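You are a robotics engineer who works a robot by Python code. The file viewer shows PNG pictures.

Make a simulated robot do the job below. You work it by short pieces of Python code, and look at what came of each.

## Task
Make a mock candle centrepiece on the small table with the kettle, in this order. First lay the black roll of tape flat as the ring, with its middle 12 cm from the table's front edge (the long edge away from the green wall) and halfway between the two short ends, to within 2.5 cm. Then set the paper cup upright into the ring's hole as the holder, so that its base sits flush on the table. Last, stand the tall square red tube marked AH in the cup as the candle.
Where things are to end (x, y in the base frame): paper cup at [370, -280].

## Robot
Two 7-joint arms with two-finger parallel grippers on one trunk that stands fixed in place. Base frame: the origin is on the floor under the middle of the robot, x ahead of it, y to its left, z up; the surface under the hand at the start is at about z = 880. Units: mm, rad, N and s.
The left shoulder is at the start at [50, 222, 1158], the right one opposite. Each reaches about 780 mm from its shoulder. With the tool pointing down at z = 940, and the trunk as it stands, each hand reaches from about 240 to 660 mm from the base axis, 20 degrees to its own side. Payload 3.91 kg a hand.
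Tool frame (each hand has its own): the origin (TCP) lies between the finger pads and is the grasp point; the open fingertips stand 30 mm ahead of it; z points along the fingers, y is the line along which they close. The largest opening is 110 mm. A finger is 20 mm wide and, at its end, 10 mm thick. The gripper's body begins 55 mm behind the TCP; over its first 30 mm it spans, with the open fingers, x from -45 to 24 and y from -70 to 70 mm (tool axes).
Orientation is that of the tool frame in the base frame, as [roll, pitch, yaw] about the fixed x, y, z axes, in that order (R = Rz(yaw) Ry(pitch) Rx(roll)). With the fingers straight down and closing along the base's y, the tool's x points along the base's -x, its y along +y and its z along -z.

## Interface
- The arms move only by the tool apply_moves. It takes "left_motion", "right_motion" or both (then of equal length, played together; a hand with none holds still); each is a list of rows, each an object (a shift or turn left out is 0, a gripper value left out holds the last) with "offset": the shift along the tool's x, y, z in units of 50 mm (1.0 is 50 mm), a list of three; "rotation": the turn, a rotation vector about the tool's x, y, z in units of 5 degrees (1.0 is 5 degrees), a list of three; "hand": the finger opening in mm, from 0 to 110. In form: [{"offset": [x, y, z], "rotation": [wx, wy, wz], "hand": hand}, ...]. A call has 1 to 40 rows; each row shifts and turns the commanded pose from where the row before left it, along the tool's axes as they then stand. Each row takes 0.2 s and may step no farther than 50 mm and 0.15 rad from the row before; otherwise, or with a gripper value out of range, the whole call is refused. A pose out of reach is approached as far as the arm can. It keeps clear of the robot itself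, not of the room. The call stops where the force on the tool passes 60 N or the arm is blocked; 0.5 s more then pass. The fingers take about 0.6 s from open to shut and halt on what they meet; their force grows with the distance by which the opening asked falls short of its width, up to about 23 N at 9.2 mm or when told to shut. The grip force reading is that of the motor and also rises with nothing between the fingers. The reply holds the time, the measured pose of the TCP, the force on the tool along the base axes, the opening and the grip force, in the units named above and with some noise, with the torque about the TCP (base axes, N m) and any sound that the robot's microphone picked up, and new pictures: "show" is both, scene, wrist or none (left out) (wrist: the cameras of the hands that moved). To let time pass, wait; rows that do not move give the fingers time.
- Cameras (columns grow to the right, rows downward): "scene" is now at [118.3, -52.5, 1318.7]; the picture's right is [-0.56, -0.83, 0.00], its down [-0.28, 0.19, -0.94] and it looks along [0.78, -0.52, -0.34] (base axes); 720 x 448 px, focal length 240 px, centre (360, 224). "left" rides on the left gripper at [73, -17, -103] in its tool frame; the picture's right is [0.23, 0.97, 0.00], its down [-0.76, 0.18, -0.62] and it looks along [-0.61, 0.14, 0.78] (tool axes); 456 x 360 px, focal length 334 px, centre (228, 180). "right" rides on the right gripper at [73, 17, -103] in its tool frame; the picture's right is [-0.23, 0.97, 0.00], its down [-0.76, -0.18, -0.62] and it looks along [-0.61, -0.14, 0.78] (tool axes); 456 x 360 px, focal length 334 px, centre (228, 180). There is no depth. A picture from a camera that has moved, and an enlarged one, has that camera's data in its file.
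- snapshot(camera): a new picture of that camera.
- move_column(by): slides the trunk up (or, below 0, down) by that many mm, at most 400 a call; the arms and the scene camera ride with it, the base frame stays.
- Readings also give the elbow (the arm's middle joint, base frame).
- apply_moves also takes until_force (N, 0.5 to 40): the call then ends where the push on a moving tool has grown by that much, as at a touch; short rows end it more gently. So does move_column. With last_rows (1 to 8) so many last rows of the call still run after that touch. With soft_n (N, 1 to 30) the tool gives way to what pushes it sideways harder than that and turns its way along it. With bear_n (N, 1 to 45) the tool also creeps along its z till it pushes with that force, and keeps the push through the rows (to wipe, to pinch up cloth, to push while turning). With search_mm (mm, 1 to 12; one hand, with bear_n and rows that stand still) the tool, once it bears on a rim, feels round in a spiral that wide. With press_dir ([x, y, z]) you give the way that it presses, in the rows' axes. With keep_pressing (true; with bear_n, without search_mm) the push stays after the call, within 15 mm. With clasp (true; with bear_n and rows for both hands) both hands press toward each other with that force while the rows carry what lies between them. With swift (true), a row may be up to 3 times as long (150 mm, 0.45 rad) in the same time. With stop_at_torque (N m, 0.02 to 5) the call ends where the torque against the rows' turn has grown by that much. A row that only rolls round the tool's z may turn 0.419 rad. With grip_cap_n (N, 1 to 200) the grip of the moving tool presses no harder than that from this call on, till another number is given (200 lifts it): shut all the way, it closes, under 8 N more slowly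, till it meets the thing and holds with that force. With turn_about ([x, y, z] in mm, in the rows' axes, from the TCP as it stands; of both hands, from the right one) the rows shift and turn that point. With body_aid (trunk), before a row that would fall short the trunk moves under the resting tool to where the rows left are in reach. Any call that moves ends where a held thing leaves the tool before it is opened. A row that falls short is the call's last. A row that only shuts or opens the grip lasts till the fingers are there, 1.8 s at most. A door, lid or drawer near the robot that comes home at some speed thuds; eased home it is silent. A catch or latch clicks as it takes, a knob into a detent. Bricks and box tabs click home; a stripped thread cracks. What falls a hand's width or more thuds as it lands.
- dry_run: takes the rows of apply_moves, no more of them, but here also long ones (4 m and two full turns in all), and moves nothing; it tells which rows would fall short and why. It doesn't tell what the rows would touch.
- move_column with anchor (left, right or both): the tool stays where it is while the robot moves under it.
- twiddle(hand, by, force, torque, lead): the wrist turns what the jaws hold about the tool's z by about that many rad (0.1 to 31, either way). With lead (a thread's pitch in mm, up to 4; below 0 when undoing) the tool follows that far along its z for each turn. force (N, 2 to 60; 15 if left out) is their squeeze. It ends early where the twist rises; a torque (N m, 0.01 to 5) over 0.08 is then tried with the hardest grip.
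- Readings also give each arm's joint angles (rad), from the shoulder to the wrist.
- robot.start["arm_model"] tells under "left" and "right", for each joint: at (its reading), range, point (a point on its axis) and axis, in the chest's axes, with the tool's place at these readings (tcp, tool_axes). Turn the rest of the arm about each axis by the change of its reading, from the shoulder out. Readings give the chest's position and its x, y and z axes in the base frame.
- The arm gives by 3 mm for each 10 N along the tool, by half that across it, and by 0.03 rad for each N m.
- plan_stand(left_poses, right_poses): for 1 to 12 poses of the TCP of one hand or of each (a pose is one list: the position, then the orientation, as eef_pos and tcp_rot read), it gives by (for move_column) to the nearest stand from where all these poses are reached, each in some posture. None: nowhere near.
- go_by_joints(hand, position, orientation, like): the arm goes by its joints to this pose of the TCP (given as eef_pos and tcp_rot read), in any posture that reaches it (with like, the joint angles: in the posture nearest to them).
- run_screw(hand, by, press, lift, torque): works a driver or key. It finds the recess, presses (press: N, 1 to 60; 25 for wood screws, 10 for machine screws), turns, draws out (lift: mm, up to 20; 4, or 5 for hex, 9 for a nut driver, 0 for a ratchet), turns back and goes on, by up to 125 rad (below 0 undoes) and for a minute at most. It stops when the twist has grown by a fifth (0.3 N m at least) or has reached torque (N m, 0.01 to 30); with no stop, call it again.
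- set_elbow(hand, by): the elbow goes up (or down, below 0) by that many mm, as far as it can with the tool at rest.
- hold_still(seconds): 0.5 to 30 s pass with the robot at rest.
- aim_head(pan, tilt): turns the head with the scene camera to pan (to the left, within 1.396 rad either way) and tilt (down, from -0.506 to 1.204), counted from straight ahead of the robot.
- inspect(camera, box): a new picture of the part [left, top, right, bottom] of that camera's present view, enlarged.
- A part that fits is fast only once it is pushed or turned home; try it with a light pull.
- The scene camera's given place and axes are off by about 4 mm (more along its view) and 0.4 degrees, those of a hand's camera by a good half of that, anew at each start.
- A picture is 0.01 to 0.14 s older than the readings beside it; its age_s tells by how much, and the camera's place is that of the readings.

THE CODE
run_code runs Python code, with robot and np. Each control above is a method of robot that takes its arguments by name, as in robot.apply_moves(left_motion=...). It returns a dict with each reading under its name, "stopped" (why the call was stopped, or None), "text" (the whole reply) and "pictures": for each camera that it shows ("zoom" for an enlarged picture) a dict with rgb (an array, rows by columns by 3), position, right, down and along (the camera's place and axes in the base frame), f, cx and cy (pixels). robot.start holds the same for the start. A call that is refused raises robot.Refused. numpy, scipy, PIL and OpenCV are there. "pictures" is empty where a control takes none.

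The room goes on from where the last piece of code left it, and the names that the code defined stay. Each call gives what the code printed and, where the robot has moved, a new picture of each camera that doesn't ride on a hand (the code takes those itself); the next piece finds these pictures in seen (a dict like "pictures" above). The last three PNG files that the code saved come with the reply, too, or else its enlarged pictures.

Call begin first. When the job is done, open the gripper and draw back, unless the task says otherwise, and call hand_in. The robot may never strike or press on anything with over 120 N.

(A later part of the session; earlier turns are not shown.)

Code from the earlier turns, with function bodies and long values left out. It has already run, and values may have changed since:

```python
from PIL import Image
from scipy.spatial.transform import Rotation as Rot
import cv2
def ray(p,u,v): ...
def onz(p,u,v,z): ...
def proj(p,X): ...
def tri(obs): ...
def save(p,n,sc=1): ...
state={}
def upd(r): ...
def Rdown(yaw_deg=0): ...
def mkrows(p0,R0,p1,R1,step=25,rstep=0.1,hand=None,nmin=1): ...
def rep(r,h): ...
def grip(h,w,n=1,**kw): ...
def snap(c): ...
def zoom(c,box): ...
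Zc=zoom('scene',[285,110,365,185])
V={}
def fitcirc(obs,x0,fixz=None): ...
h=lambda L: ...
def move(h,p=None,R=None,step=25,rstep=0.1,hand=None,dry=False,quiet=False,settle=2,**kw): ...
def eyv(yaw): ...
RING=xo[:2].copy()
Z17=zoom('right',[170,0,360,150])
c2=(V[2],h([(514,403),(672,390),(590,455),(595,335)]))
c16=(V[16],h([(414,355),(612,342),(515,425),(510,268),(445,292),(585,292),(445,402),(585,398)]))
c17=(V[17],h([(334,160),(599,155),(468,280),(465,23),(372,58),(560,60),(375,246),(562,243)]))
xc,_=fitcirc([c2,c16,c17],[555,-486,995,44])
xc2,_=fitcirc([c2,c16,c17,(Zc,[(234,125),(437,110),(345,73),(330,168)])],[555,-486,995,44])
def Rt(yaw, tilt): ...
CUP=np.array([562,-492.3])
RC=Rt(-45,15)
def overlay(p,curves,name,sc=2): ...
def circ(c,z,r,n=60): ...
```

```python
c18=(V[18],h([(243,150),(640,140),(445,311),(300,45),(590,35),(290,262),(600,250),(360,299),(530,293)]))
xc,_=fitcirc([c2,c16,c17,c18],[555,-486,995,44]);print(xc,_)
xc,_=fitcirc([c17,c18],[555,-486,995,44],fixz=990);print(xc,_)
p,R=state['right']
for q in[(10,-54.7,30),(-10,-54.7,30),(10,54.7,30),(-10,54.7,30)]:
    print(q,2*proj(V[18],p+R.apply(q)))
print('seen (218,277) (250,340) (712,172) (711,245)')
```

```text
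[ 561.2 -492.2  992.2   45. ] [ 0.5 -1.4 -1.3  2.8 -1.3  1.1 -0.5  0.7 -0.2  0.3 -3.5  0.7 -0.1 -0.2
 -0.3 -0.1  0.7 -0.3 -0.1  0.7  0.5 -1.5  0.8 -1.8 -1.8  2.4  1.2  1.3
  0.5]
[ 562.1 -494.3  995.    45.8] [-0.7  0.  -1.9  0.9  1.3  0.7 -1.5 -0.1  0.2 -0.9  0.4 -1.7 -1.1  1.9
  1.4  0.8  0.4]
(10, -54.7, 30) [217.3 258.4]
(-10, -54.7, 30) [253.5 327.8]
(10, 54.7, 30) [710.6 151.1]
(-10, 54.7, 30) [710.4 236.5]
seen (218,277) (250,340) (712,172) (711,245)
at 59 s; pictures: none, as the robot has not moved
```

```python
CUP=np.array([561.3,-492.3])
move('right',[CUP[0],CUP[1],1010],RC,step=5,until_force=3)
move('right',[CUP[0],CUP[1],988],RC,step=4,until_force=3)
V[19]=snap('right');overlay(V[19],[circ(CUP,991,45)],'a.png')
save(zoom('scene',[270,70,400,190]),'b.png')
```

```text
right pos [562.7, -492.9, 1009.7] rot [3.136, 0.259, 2.356] F [-0.1, 0.7, -0.1] w 109.3 gf 0.1 elb [246.8, -430.9, 1243.9] stopped None
    ["right joints allow a turn about the tool's z of: [5.411, -0.698]"]
right pos [560.4, -493.4, 988.3] rot [3.136, 0.261, 2.355] F [-0.4, 0.9, 0.2] w 109.3 gf 0.0 elb [245.9, -432.4, 1233.6] stopped None
    ["right joints allow a turn about the tool's z of: [5.411, -0.698]"]
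at 63 s; pictures: scene, a.png, b.png
```

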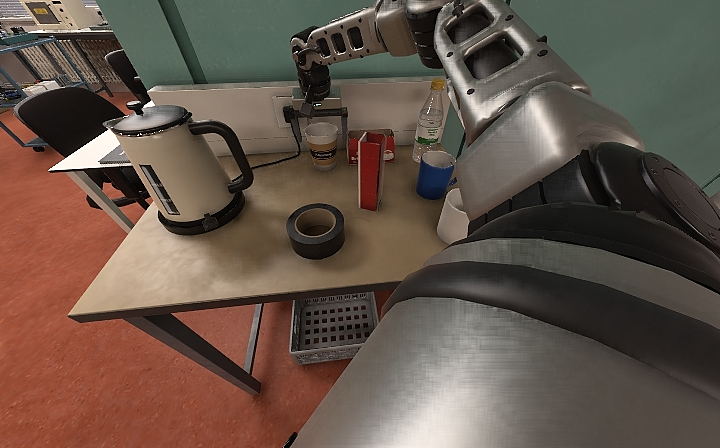

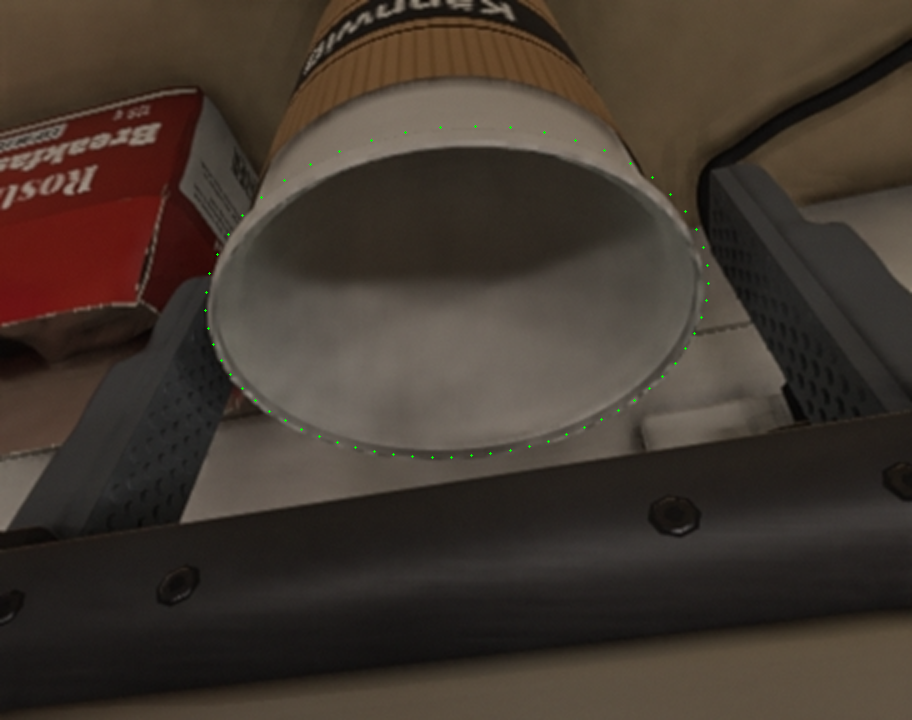

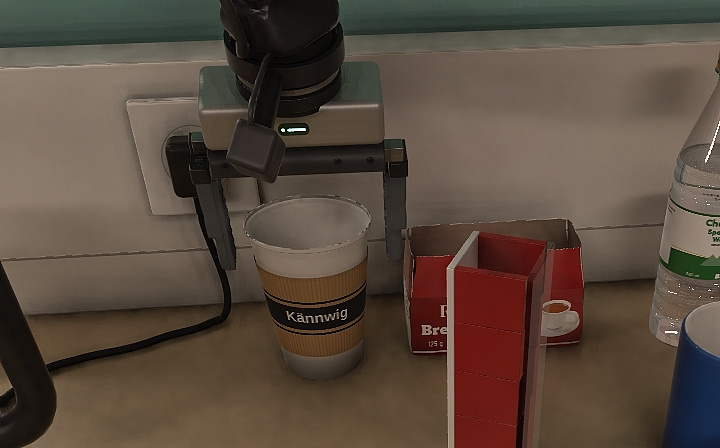

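```python
c19=(V[19],h([(207,312),(706,280),(465,143),(450,457),(300,178),(640,180),(285,424),(620,409)]))
xc,_=fitcirc([c16,c17,c18,c19],[555,-486,995,44]);print(xc,_)
xc,_=fitcirc([c19],[555,-486,995,44]);print(xc,_)
grip('right',98,2,grip_cap_n=5)
grip('right',0,1,grip_cap_n=5)
r=upd(robot.hold_still(seconds=1.0));rep(r,'right');print(r['right_mean force'])
V[20]=snap('right');overlay(V[20],[circ(CUP,991,45)],'a.png')
save(zoom('scene',[270,70,400,190]),'b.png')
```

```text
[ 561.6 -492.7  991.7   44.9] [-1.   1.3 -0.6  1.2  0.2  0.7 -3.4  0.8  0.2  0.  -0.5  0.6  1.4  0.3
 -0.1  0.6  0.9 -1.2  0.8 -1.2 -1.3  2.7  1.3  1.5  0.6 -0.1 -0.4 -1.6
 -1.6 -0.1 -0.6 -0.  -1.2]
[ 504.7 -413.3 1069.     0. ] [ 0.  0. -0. -0.  0.  0.  0.  0.]
right pos [560.8, -493.0, 988.4] rot [-3.138, 0.259, 2.359] F [-0.7, 1.0, 0.5] w 99.6 gf 0.0 elb [246.4, -428.8, 1237.4] stopped None
    ["right joints allow a turn about the tool's z of: [5.411, -0.698]"]
right pos [560.8, -492.9, 988.5] rot [-3.138, 0.259, 2.359] F [-0.4, 0.1, -0.3] w 85.7 gf 4.5 elb [246.4, -428.8, 1237.4] stopped None
    ["right joints allow a turn about the tool's z of: [5.411, -0.698]"]
right pos [560.8, -492.9, 988.5] rot [-3.138, 0.259, 2.359] F [-0.2, -1.0, -1.0] w 82.5 gf 4.2 elb [246.4, -428.8, 1237.4] stopped None
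[-0.07, -0.11, 0.27]
at 67 s; pictures: scene, a.png, b.png
```

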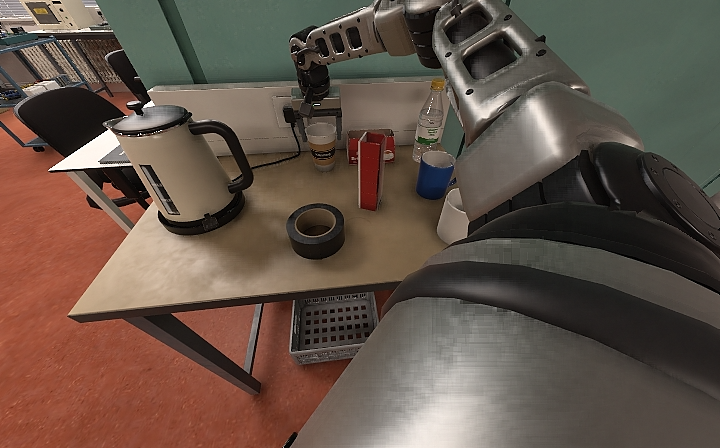

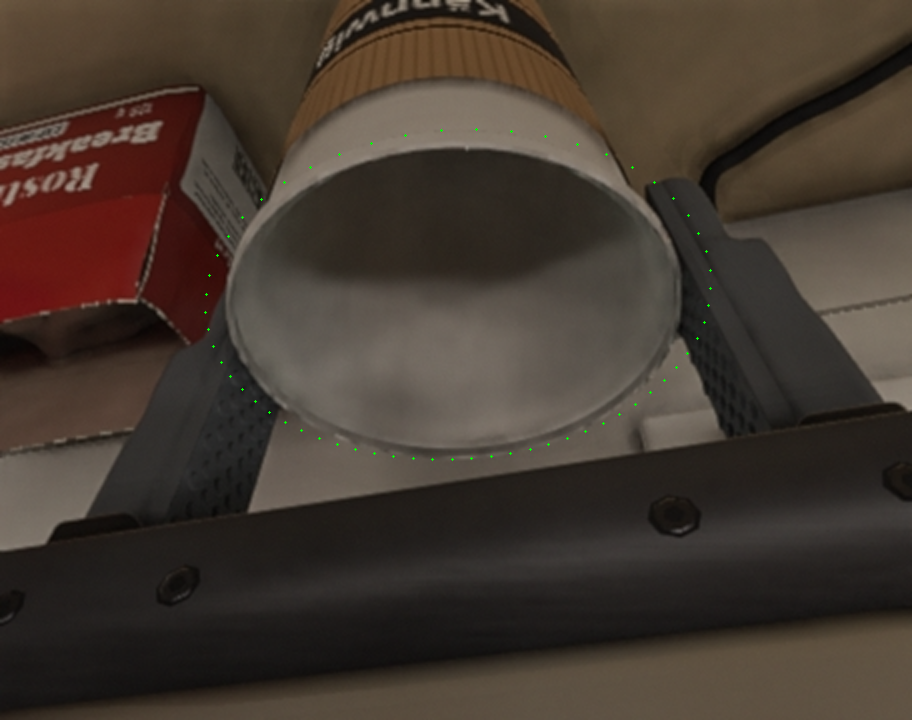

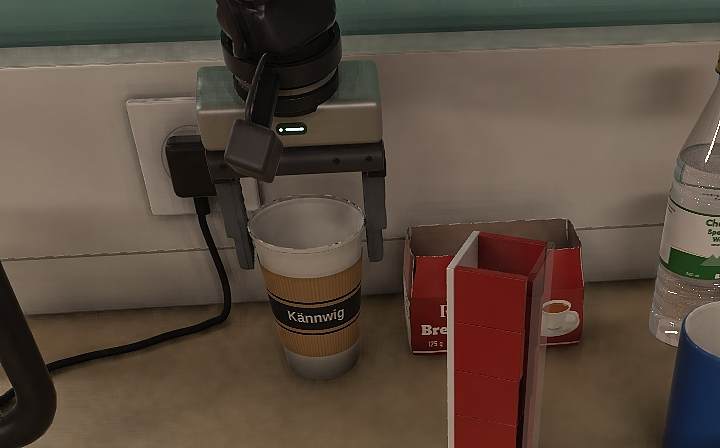

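```python
r=upd(robot.hold_still(seconds=0.5));rep(r,'right')
grip('right',0,2,grip_cap_n=2.5)
for i in range(2):
    r=upd(robot.hold_still(seconds=0.7));rep(r,'right')
V[21]=snap('right');overlay(V[21],[circ(CUP,991,45)],'a.png')
```

```text
right pos [560.8, -492.9, 988.5] rot [-3.138, 0.259, 2.359] F [0.0, -0.3, 0.4] w 81.7 gf 2.7 elb [246.4, -428.8, 1237.4] stopped None
right pos [560.8, -492.9, 988.5] rot [-3.138, 0.259, 2.359] F [-0.5, 0.5, 1.1] w 81.9 gf 3.0 elb [246.4, -428.8, 1237.4] stopped None
    ["right joints allow a turn about the tool's z of: [5.411, -0.698]"]
right pos [560.8, -492.9, 988.5] rot [-3.138, 0.259, 2.359] F [-0.3, -0.5, -0.8] w 81.9 gf 3.1 elb [246.4, -428.8, 1237.4] stopped None
right pos [560.8, -492.9, 988.5] rot [-3.138, 0.259, 2.359] F [0.3, 0.2, 0.3] w 81.9 gf 3.1 elb [246.4, -428.8, 1237.4] stopped None
at 69 s; pictures: scene, a.png
```

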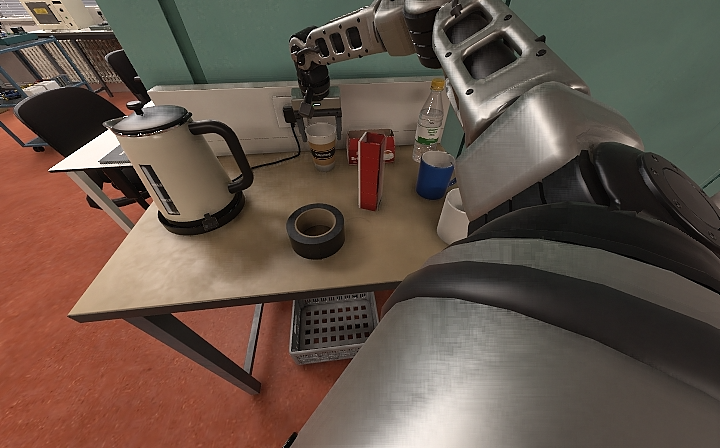

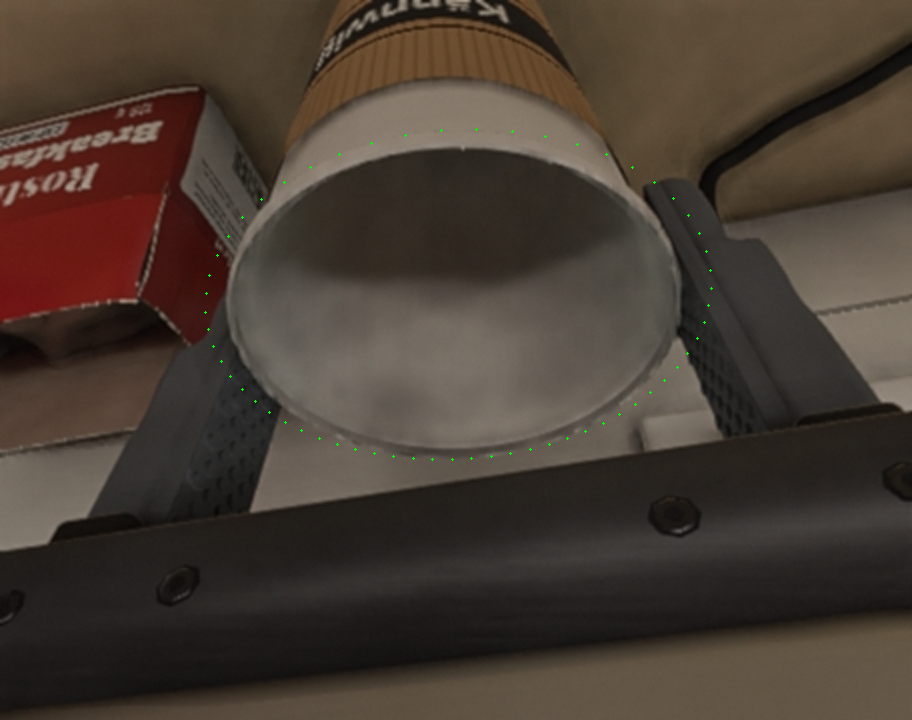

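```python
pc=state['right'][0].copy()
move('right',pc+[0,0,20],RC,step=4)
move('right',pc+[-8,8,85],RC,step=8)
V[22]=snap('right');save(V[22],'a.png',2)
save(zoom('scene',[250,50,400,190]),'b.png')
```

```text
right pos [561.7, -492.5, 1007.8] rot [3.135, 0.269, 2.356] F [-0.1, -0.6, -0.2] w 81.9 gf 3.3 elb [243.0, -433.4, 1243.7] stopped None
    ["right joints allow a turn about the tool's z of: [5.411, -0.698]"]
right pos [552.4, -485.7, 1074.7] rot [-3.138, 0.26, 2.36] F [0.1, -0.3, -0.2] w 81.9 gf 3.1 elb [230.9, -434.3, 1269.4] stopped None
    ["right joints allow a turn about the tool's z of: [5.411, -0.698]"]
at 73 s; pictures: scene, a.png, b.png
```

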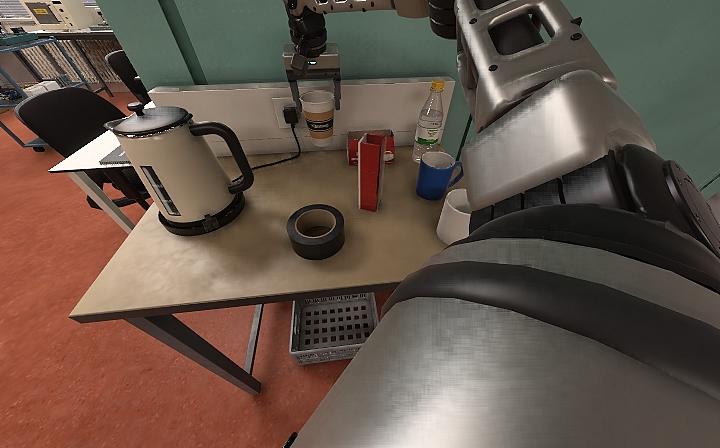

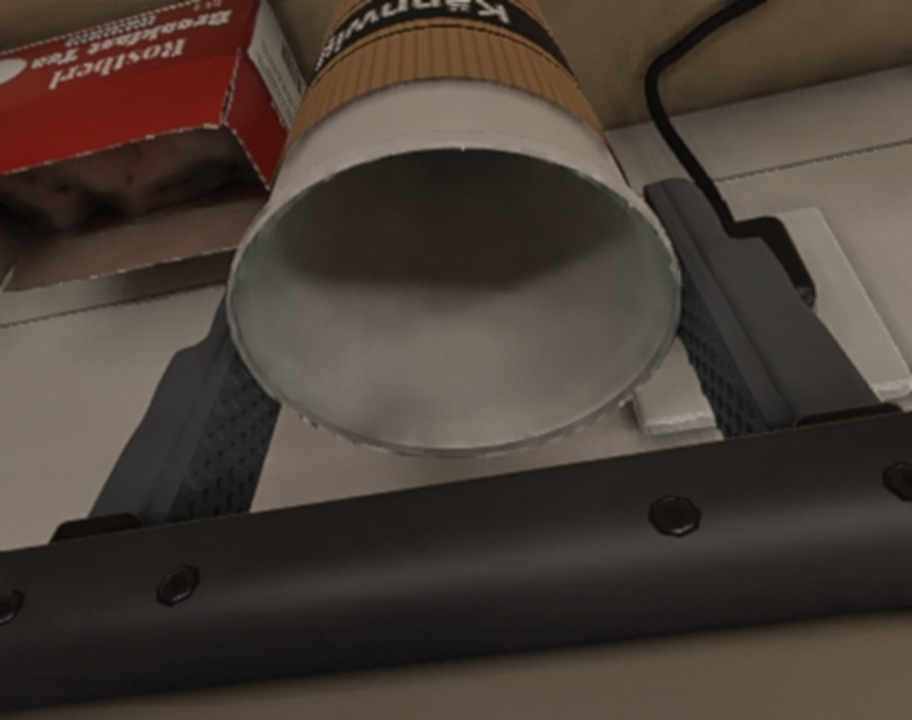

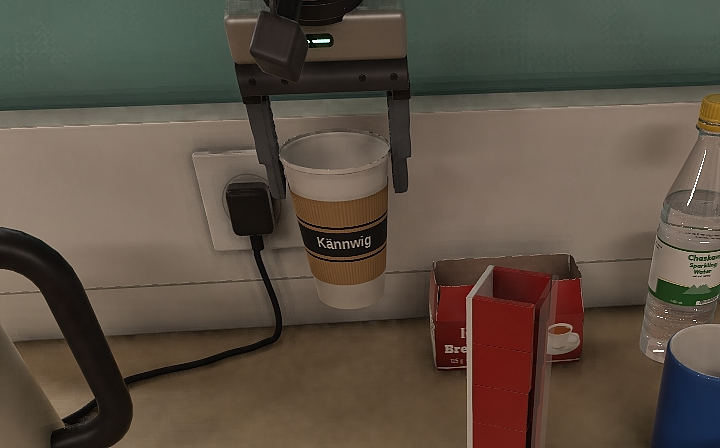

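```python
tp=RING-np.array([0.7,0.3])
move('right',[tp[0],tp[1],1072],RC,step=10,dry=True)
move('right',[tp[0],tp[1],1072],RC,step=10)
move('right',[tp[0],tp[1],1048],RC,step=4,until_force=3)
Zs=zoom('scene',[255,140,385,270])
p=state['right'][0];dz=p[2]-988.5
overlay(Zs,[circ(RING,927.5,38),circ(RING,927.5,57),circ(p[:2]+[.7,.3],880+dz,30)],'b.png',2)
V[23]=snap('right');save(V[23],'a.png',2)
```

```text
every row is in reach
right pos [374.4, -278.0, 1072.9] rot [-3.14, 0.256, 2.35] F [-0.2, 0.1, -0.5] w 81.9 gf 3.1 elb [155.2, -454.8, 1315.6] stopped None
    ["right joints allow a turn about the tool's z of: [4.538, -1.571]"]
right pos [374.7, -279.9, 1046.3] rot [3.137, 0.262, 2.354] F [0.8, -0.6, -0.4] w 81.9 gf 3.1 elb [156.7, -458.7, 1305.7] stopped None
    ["right joints allow a turn about the tool's z of: [4.363, -1.571]"]
at 81 s; pictures: scene, b.png, a.png
```

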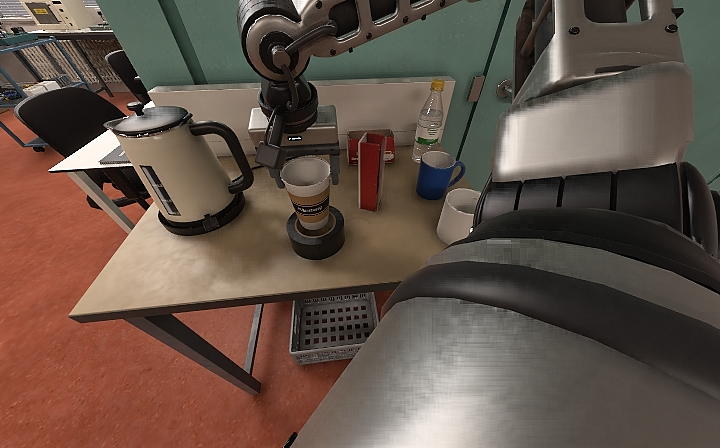

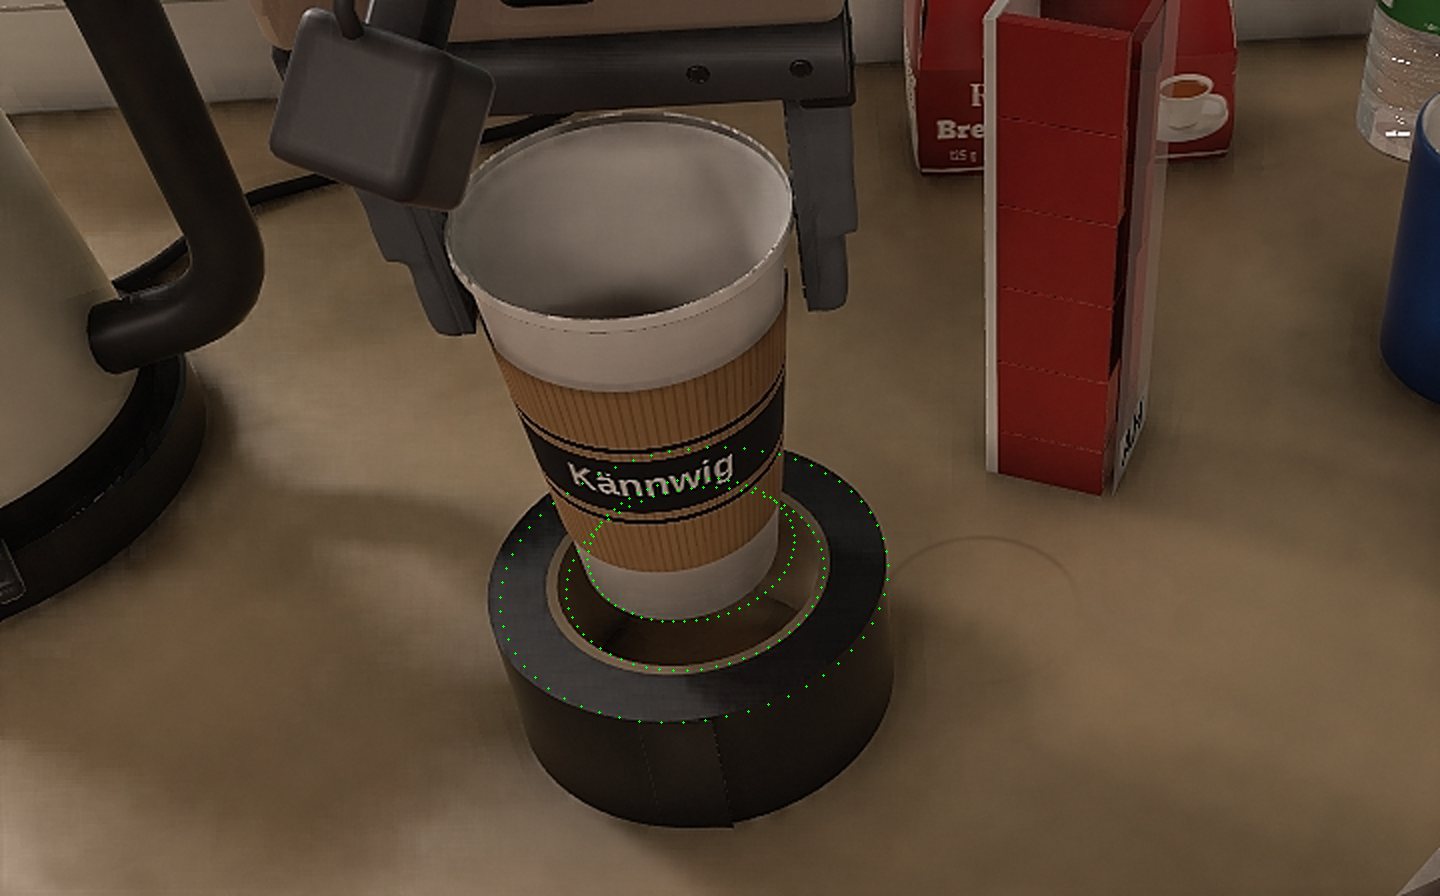

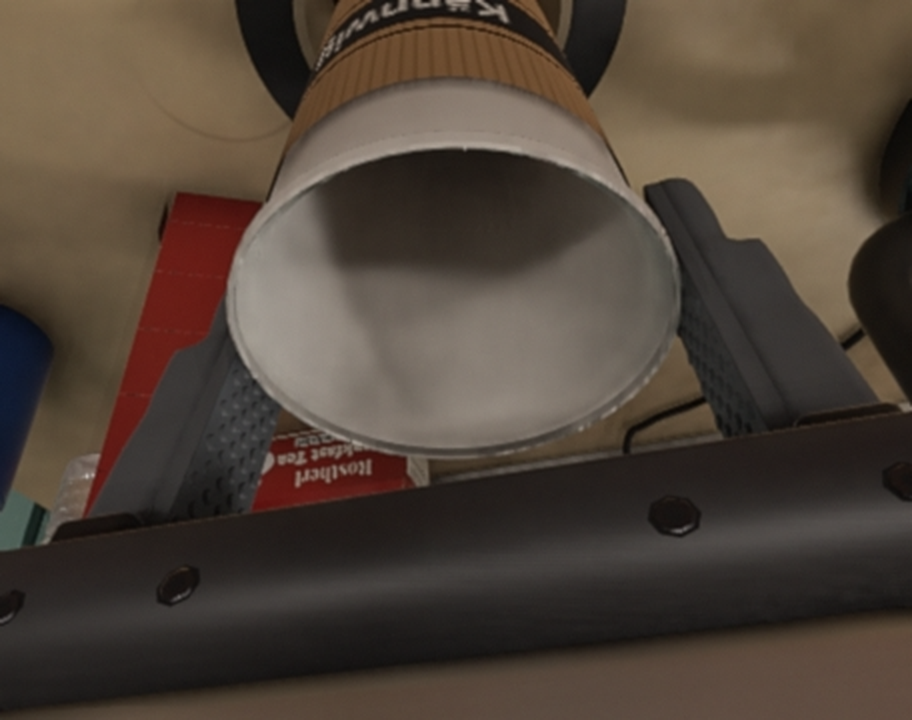

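```python
move('right',[tp[0],tp[1],1015],RC,step=3,until_force=2.5)
save(zoom('scene',[265,150,375,270]),'a.png')
if not state['last']['stopped']:
    move('right',[tp[0],tp[1],997],RC,step=2,until_force=2.5)
save(zoom('scene',[265,150,375,270]),'b.png',2)
V[24]=snap('right');save(V[24],'c.png',2)
```

```text
right pos [373.4, -278.6, 1015.3] rot [3.137, 0.262, 2.354] F [-0.9, 0.3, -0.3] w 81.9 gf 3.1 elb [170.7, -453.3, 1300.4] stopped None
    ["right joints allow a turn about the tool's z of: [4.363, -1.571]"]
right pos [374.3, -282.7, 997.9] rot [-3.134, 0.26, 2.358] F [1.1, 0.3, -1.3] w 81.9 gf 2.8 elb [176.7, -451.0, 1297.4] stopped None
    ["right joints allow a turn about the tool's z of: [4.363, -1.745]"]
at 87 s; pictures: scene, a.png, b.png, c.png
```

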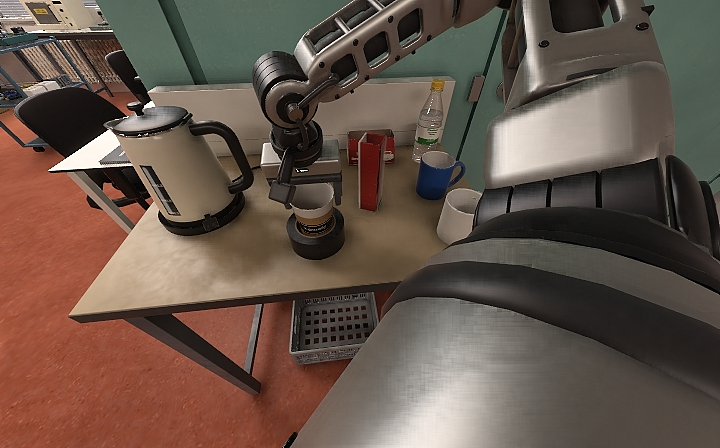

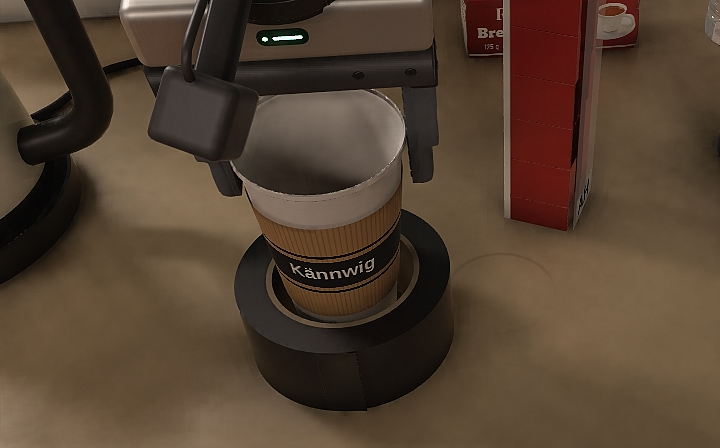

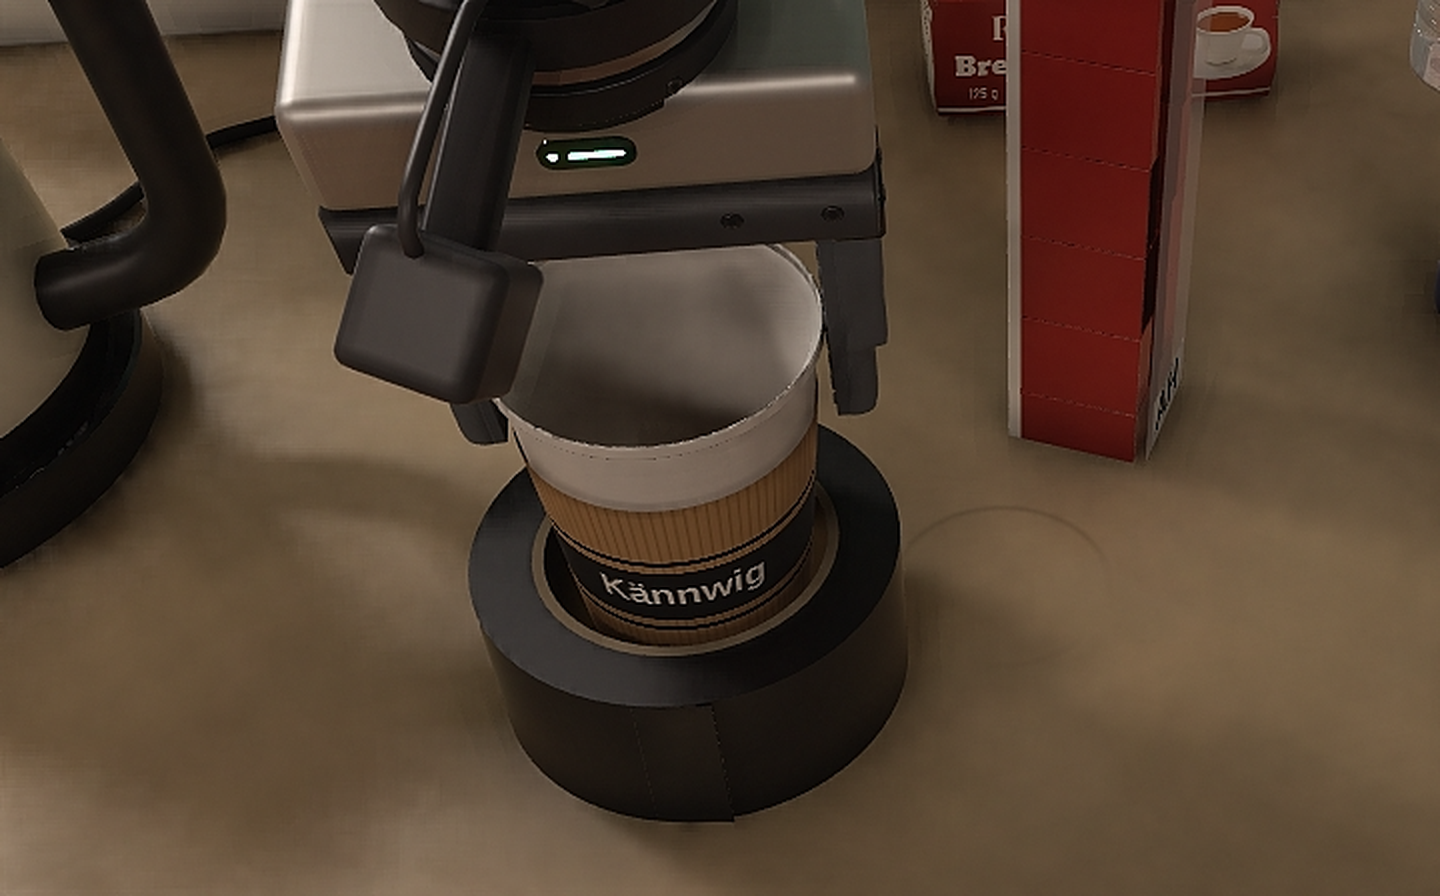

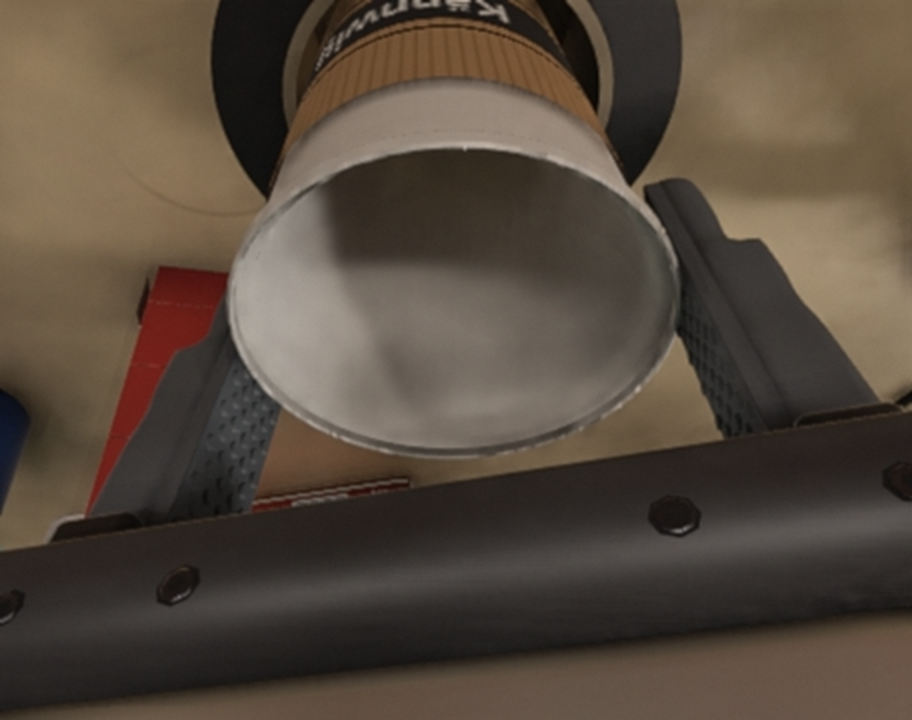

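```python
upd(robot.hold_still(seconds=0.5))
move('right',[tp[0],tp[1]-1,995],RC,step=1.5,until_force=2.5)
r=upd(robot.hold_still(seconds=0.6));rep(r,'right');print(r['right_mean force'])
p=state['right'][0]
move('right',[p[0],p[1],986.5],RC,step=0.8,until_force=2.0)
r=upd(robot.hold_still(seconds=0.8));rep(r,'right');print(r['right_mean force'])
save(zoom('scene',[265,150,375,270]),'b.png',2)
V[25]=snap('right');save(V[25],'c.png',2)
```

```text
right pos [373.2, -278.9, 994.0] rot [3.137, 0.262, 2.356] F [-0.9, -0.9, 0.1] w 81.9 gf 2.6 elb [178.4, -451.1, 1297.7] stopped None
    ["right joints allow a turn about the tool's z of: [4.189, -1.745]"]
right pos [373.4, -278.9, 994.1] rot [3.137, 0.262, 2.356] F [-1.1, -0.2, -0.4] w 81.9 gf 2.6 elb [178.4, -451.1, 1297.7] stopped None
[-0.05, -0.09, -0.26]
right pos [374.1, -277.9, 989.1] rot [3.139, 0.262, 2.356] F [0.7, 0.6, 0.2] w 81.9 gf 3.1 elb [182.2, -453.2, 1294.9] stopped stopped in row 10 (right hand): the force on the tool changed by as much as was asked; the commanded pose now lies on the row's line, as far along as the tool got
    ["right joints allow a turn about the tool's z of: [4.189, -1.745]", "stopped in row 10 (right hand): the force on the tool changed by as much as was asked; the commanded pose now lies on the row's line, as far along as the tool got"]
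right pos [374.2, -277.9, 989.1] rot [3.137, 0.262, 2.356] F [-0.3, 0.3, -0.7] w 81.9 gf 3.2 elb [182.2, -453.2, 1294.9] stopped None
[-0.12, -0.21, -0.05]
at 92 s; pictures: scene, b.png, c.png
```

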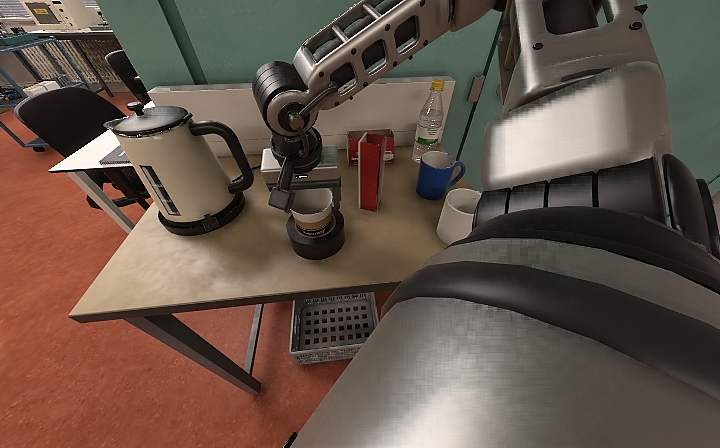

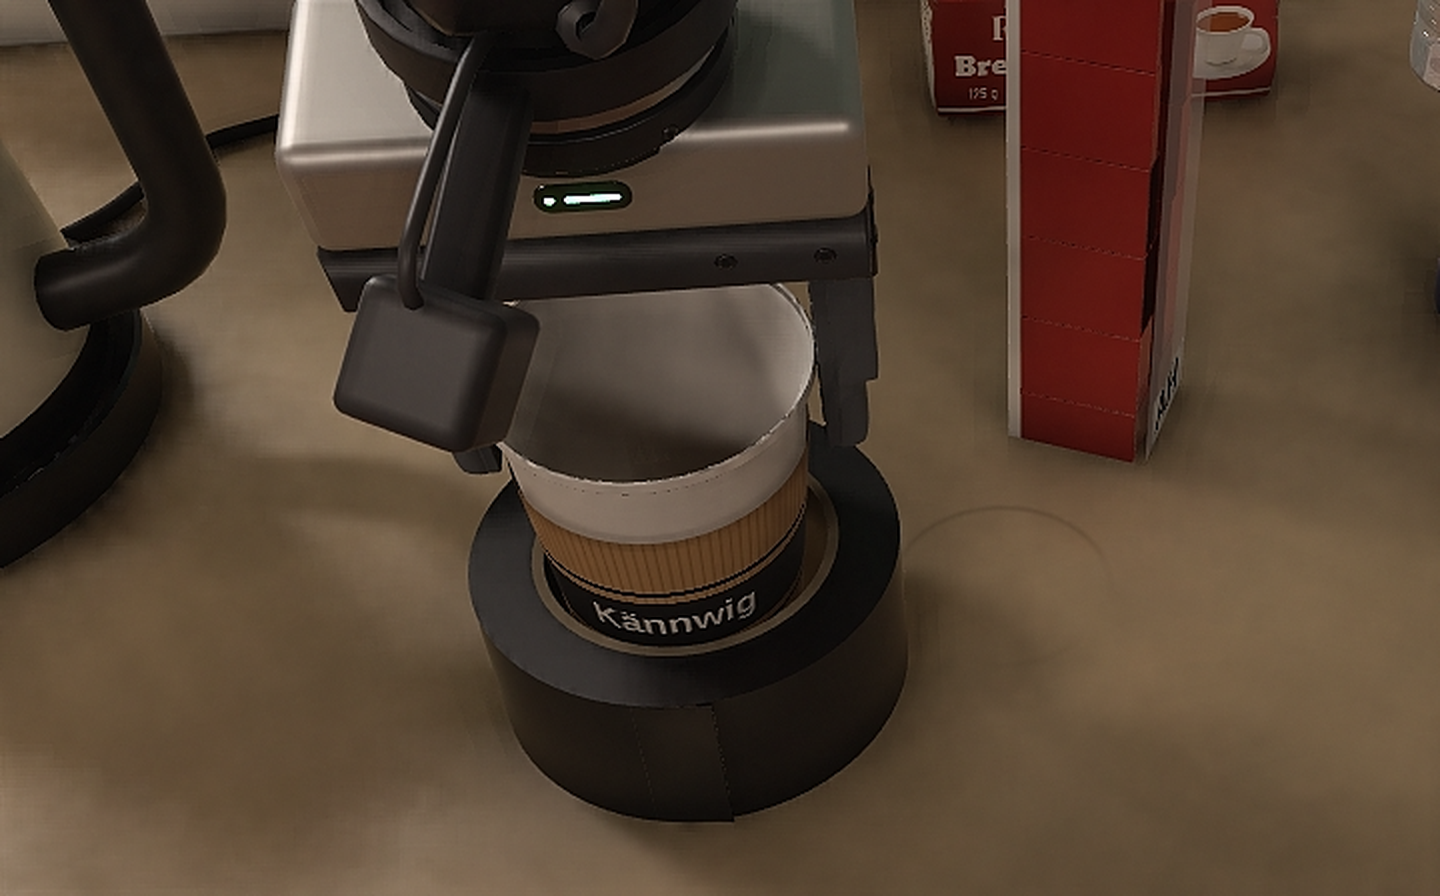

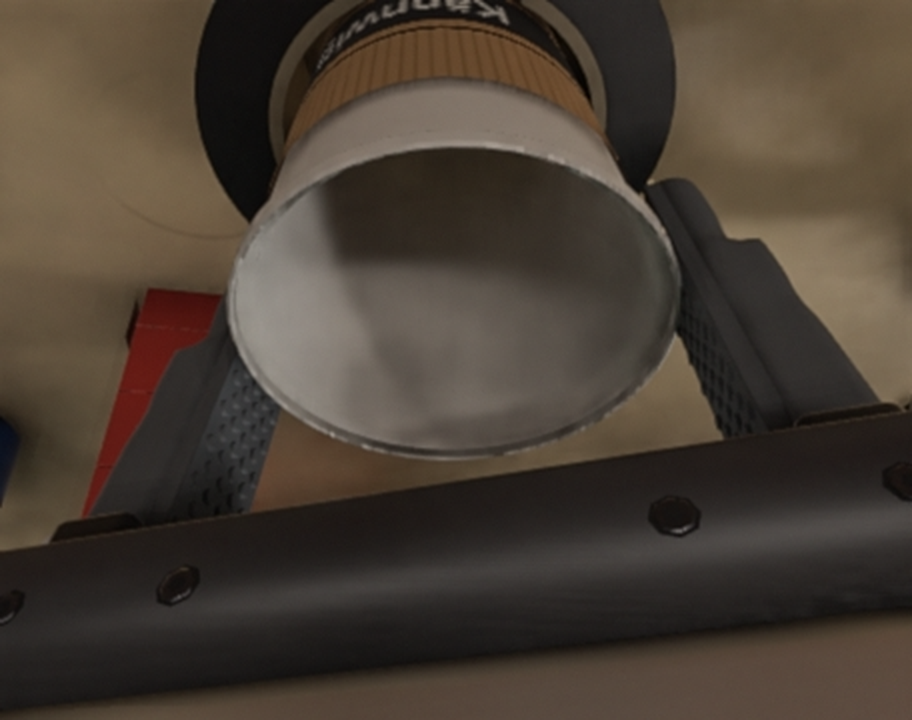

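```python
def nudge(h,d,n=2,**kw):
    R=state[h][1]
    off=R.inv().apply(np.array(d,float))/50/n
    r=upd(robot.apply_moves(**{h+'_motion':[{'offset':[float(a) for a in off]}]*n+[{'offset':[0,0,0]}]*3},**kw));rep(r,h);return r
r=nudge('right',[-0.9,-1.3,-0.3]);print(r.get('right_mean force'))
for w in (86,92,100,108):
    r=upd(robot.apply_moves(right_motion=[{'hand':w}]*2))
rep(r,'right')
V[26]=snap('right');save(V[26],'a.png',2)
p=state['right'][0]
move('right',p+[0,0,50],RC,step=6,until_force=3)
move('right',[360,-265,1110],Rdown(-45),step=12)
V[27]=snap('right');save(V[27],'b.png',2)
Zs=zoom('scene',[265,150,375,270]);save(Zs,'c.png',2)
```

```text
right pos [375.4, -278.4, 988.3] rot [-3.139, 0.262, 2.355] F [0.7, 0.6, 3.1] w 81.9 gf 3.6 elb [186.1, -451.2, 1298.4] stopped None
    ["right joints allow a turn about the tool's z of: [4.189, -1.745]"]
[0.4, -0.1, 2.17]
right pos [373.5, -280.4, 987.2] rot [-3.139, 0.262, 2.355] F [0.4, -0.5, 0.1] w 107.6 gf 0.1 elb [183.3, -454.4, 1298.9] stopped None
    ["right joints allow a turn about the tool's z of: [4.189, -1.745]"]
right pos [375.6, -279.3, 1038.2] rot [-3.139, 0.262, 2.355] F [0.3, 0.1, -0.1] w 107.6 gf 0.0 elb [162.8, -452.7, 1310.6] stopped None
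    ["right joints allow a turn about the tool's z of: [4.363, -1.571]"]
right pos [356.4, -263.3, 1112.0] rot [3.138, 0.007, 2.364] F [-0.6, -1.0, 0.3] w 107.6 gf 0.0 elb [144.6, -459.2, 1317.1] stopped None
    ["right joints allow a turn about the tool's z of: [4.887, -1.571]"]
at 101 s; pictures: scene, a.png, b.png, c.png
```

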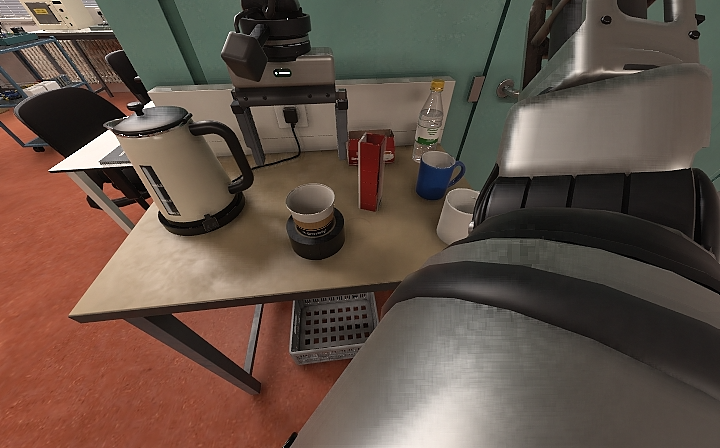

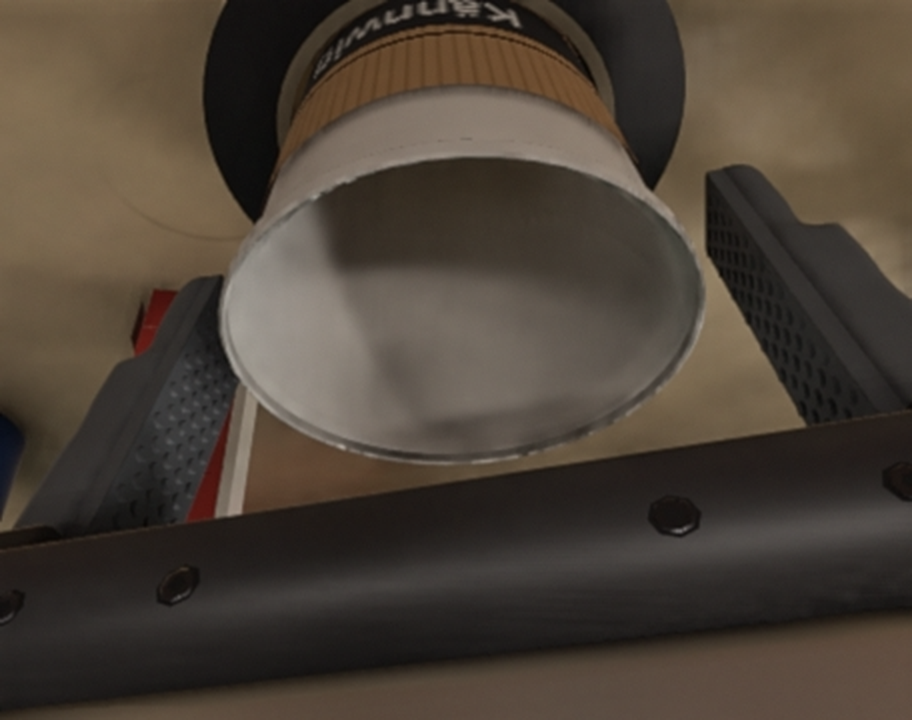

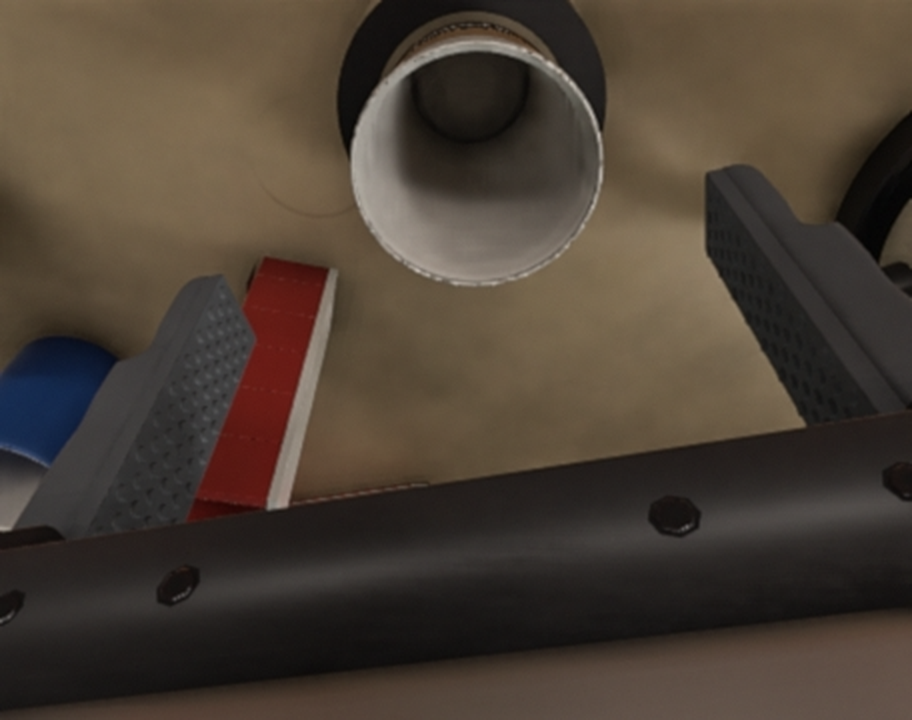

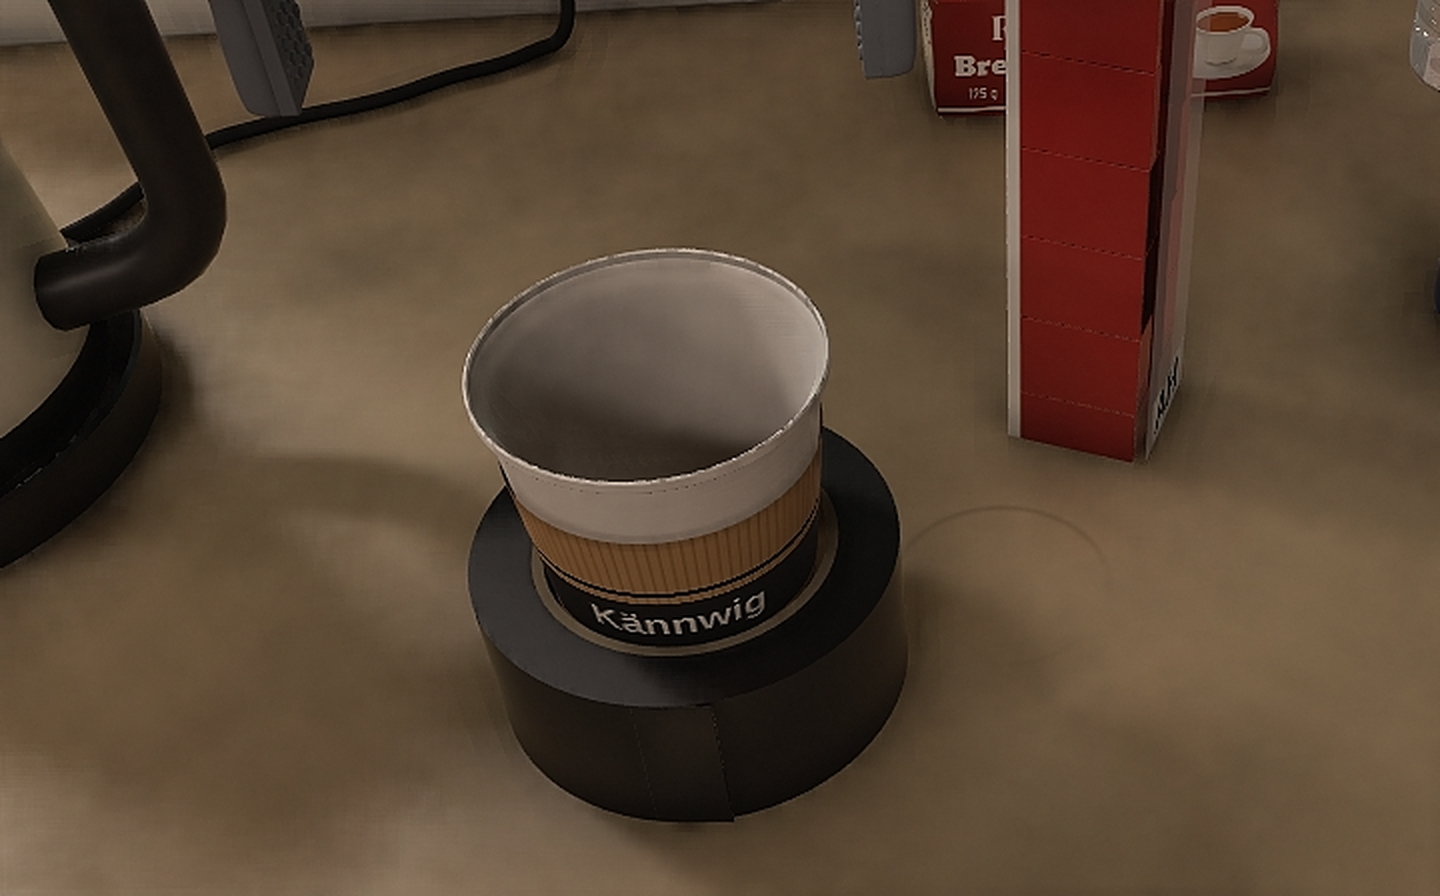

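```python
c27=(V[27],h([(350,172),(604,160),(478,287),(475,40),(385,75),(565,72),(388,253),(570,248)]))
print('rim',fitcirc([c27],[375,-279,991,45],fixz=991.5))
print('bottom',fitcirc([(V[27],h([(412,90),(530,88),(472,143),(430,127),(513,126)]))],[375,-279,886,29],fixz=886))
move('right',[355,-330,1140],Rdown(-68),step=15,hand=80)
move('right',[345,-408,1125],Rdown(-68),step=12)
V[28]=snap('right');save(V[28],'a.png',2)
move('right',[362,-455,1150],Rdown(-68),step=12)
V[29]=snap('right');save(V[29],'b.png',2)
```

```text
rim (array([ 376.4, -278.5,  991. ,   45. ]), array([-0.6, -0.6,  0.3,  0. ,  0.8, -0.1, -0.3,  0.5]))
bottom (array([ 376.5, -278.1,  880.4,   28.2]), array([ 0.1, -0.2, -0.2,  0. ,  0.3]))
right pos [356.2, -330.2, 1139.9] rot [-3.137, -0.003, 1.949] F [-0.2, -0.1, 0.3] w 88.4 gf 0.1 elb [113.3, -478.0, 1293.8] stopped None
    ["right joints allow a turn about the tool's z of: [4.712, -1.745]"]
right pos [346.3, -408.5, 1124.5] rot [-3.141, 0.003, 1.956] F [0.4, 0.4, 0.4] w 79.2 gf 0.0 elb [85.9, -508.3, 1241.1] stopped None
    ["right joints allow a turn about the tool's z of: [4.887, -1.396]"]
right pos [359.3, -454.0, 1150.9] rot [-3.14, 0.0, 1.957] F [-0.5, 0.2, -0.3] w 79.2 gf 0.1 elb [88.3, -501.1, 1260.9] stopped None
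    ["right joints allow a turn about the tool's z of: [5.061, -1.222]"]
at 106 s; pictures: scene, a.png, b.png
```

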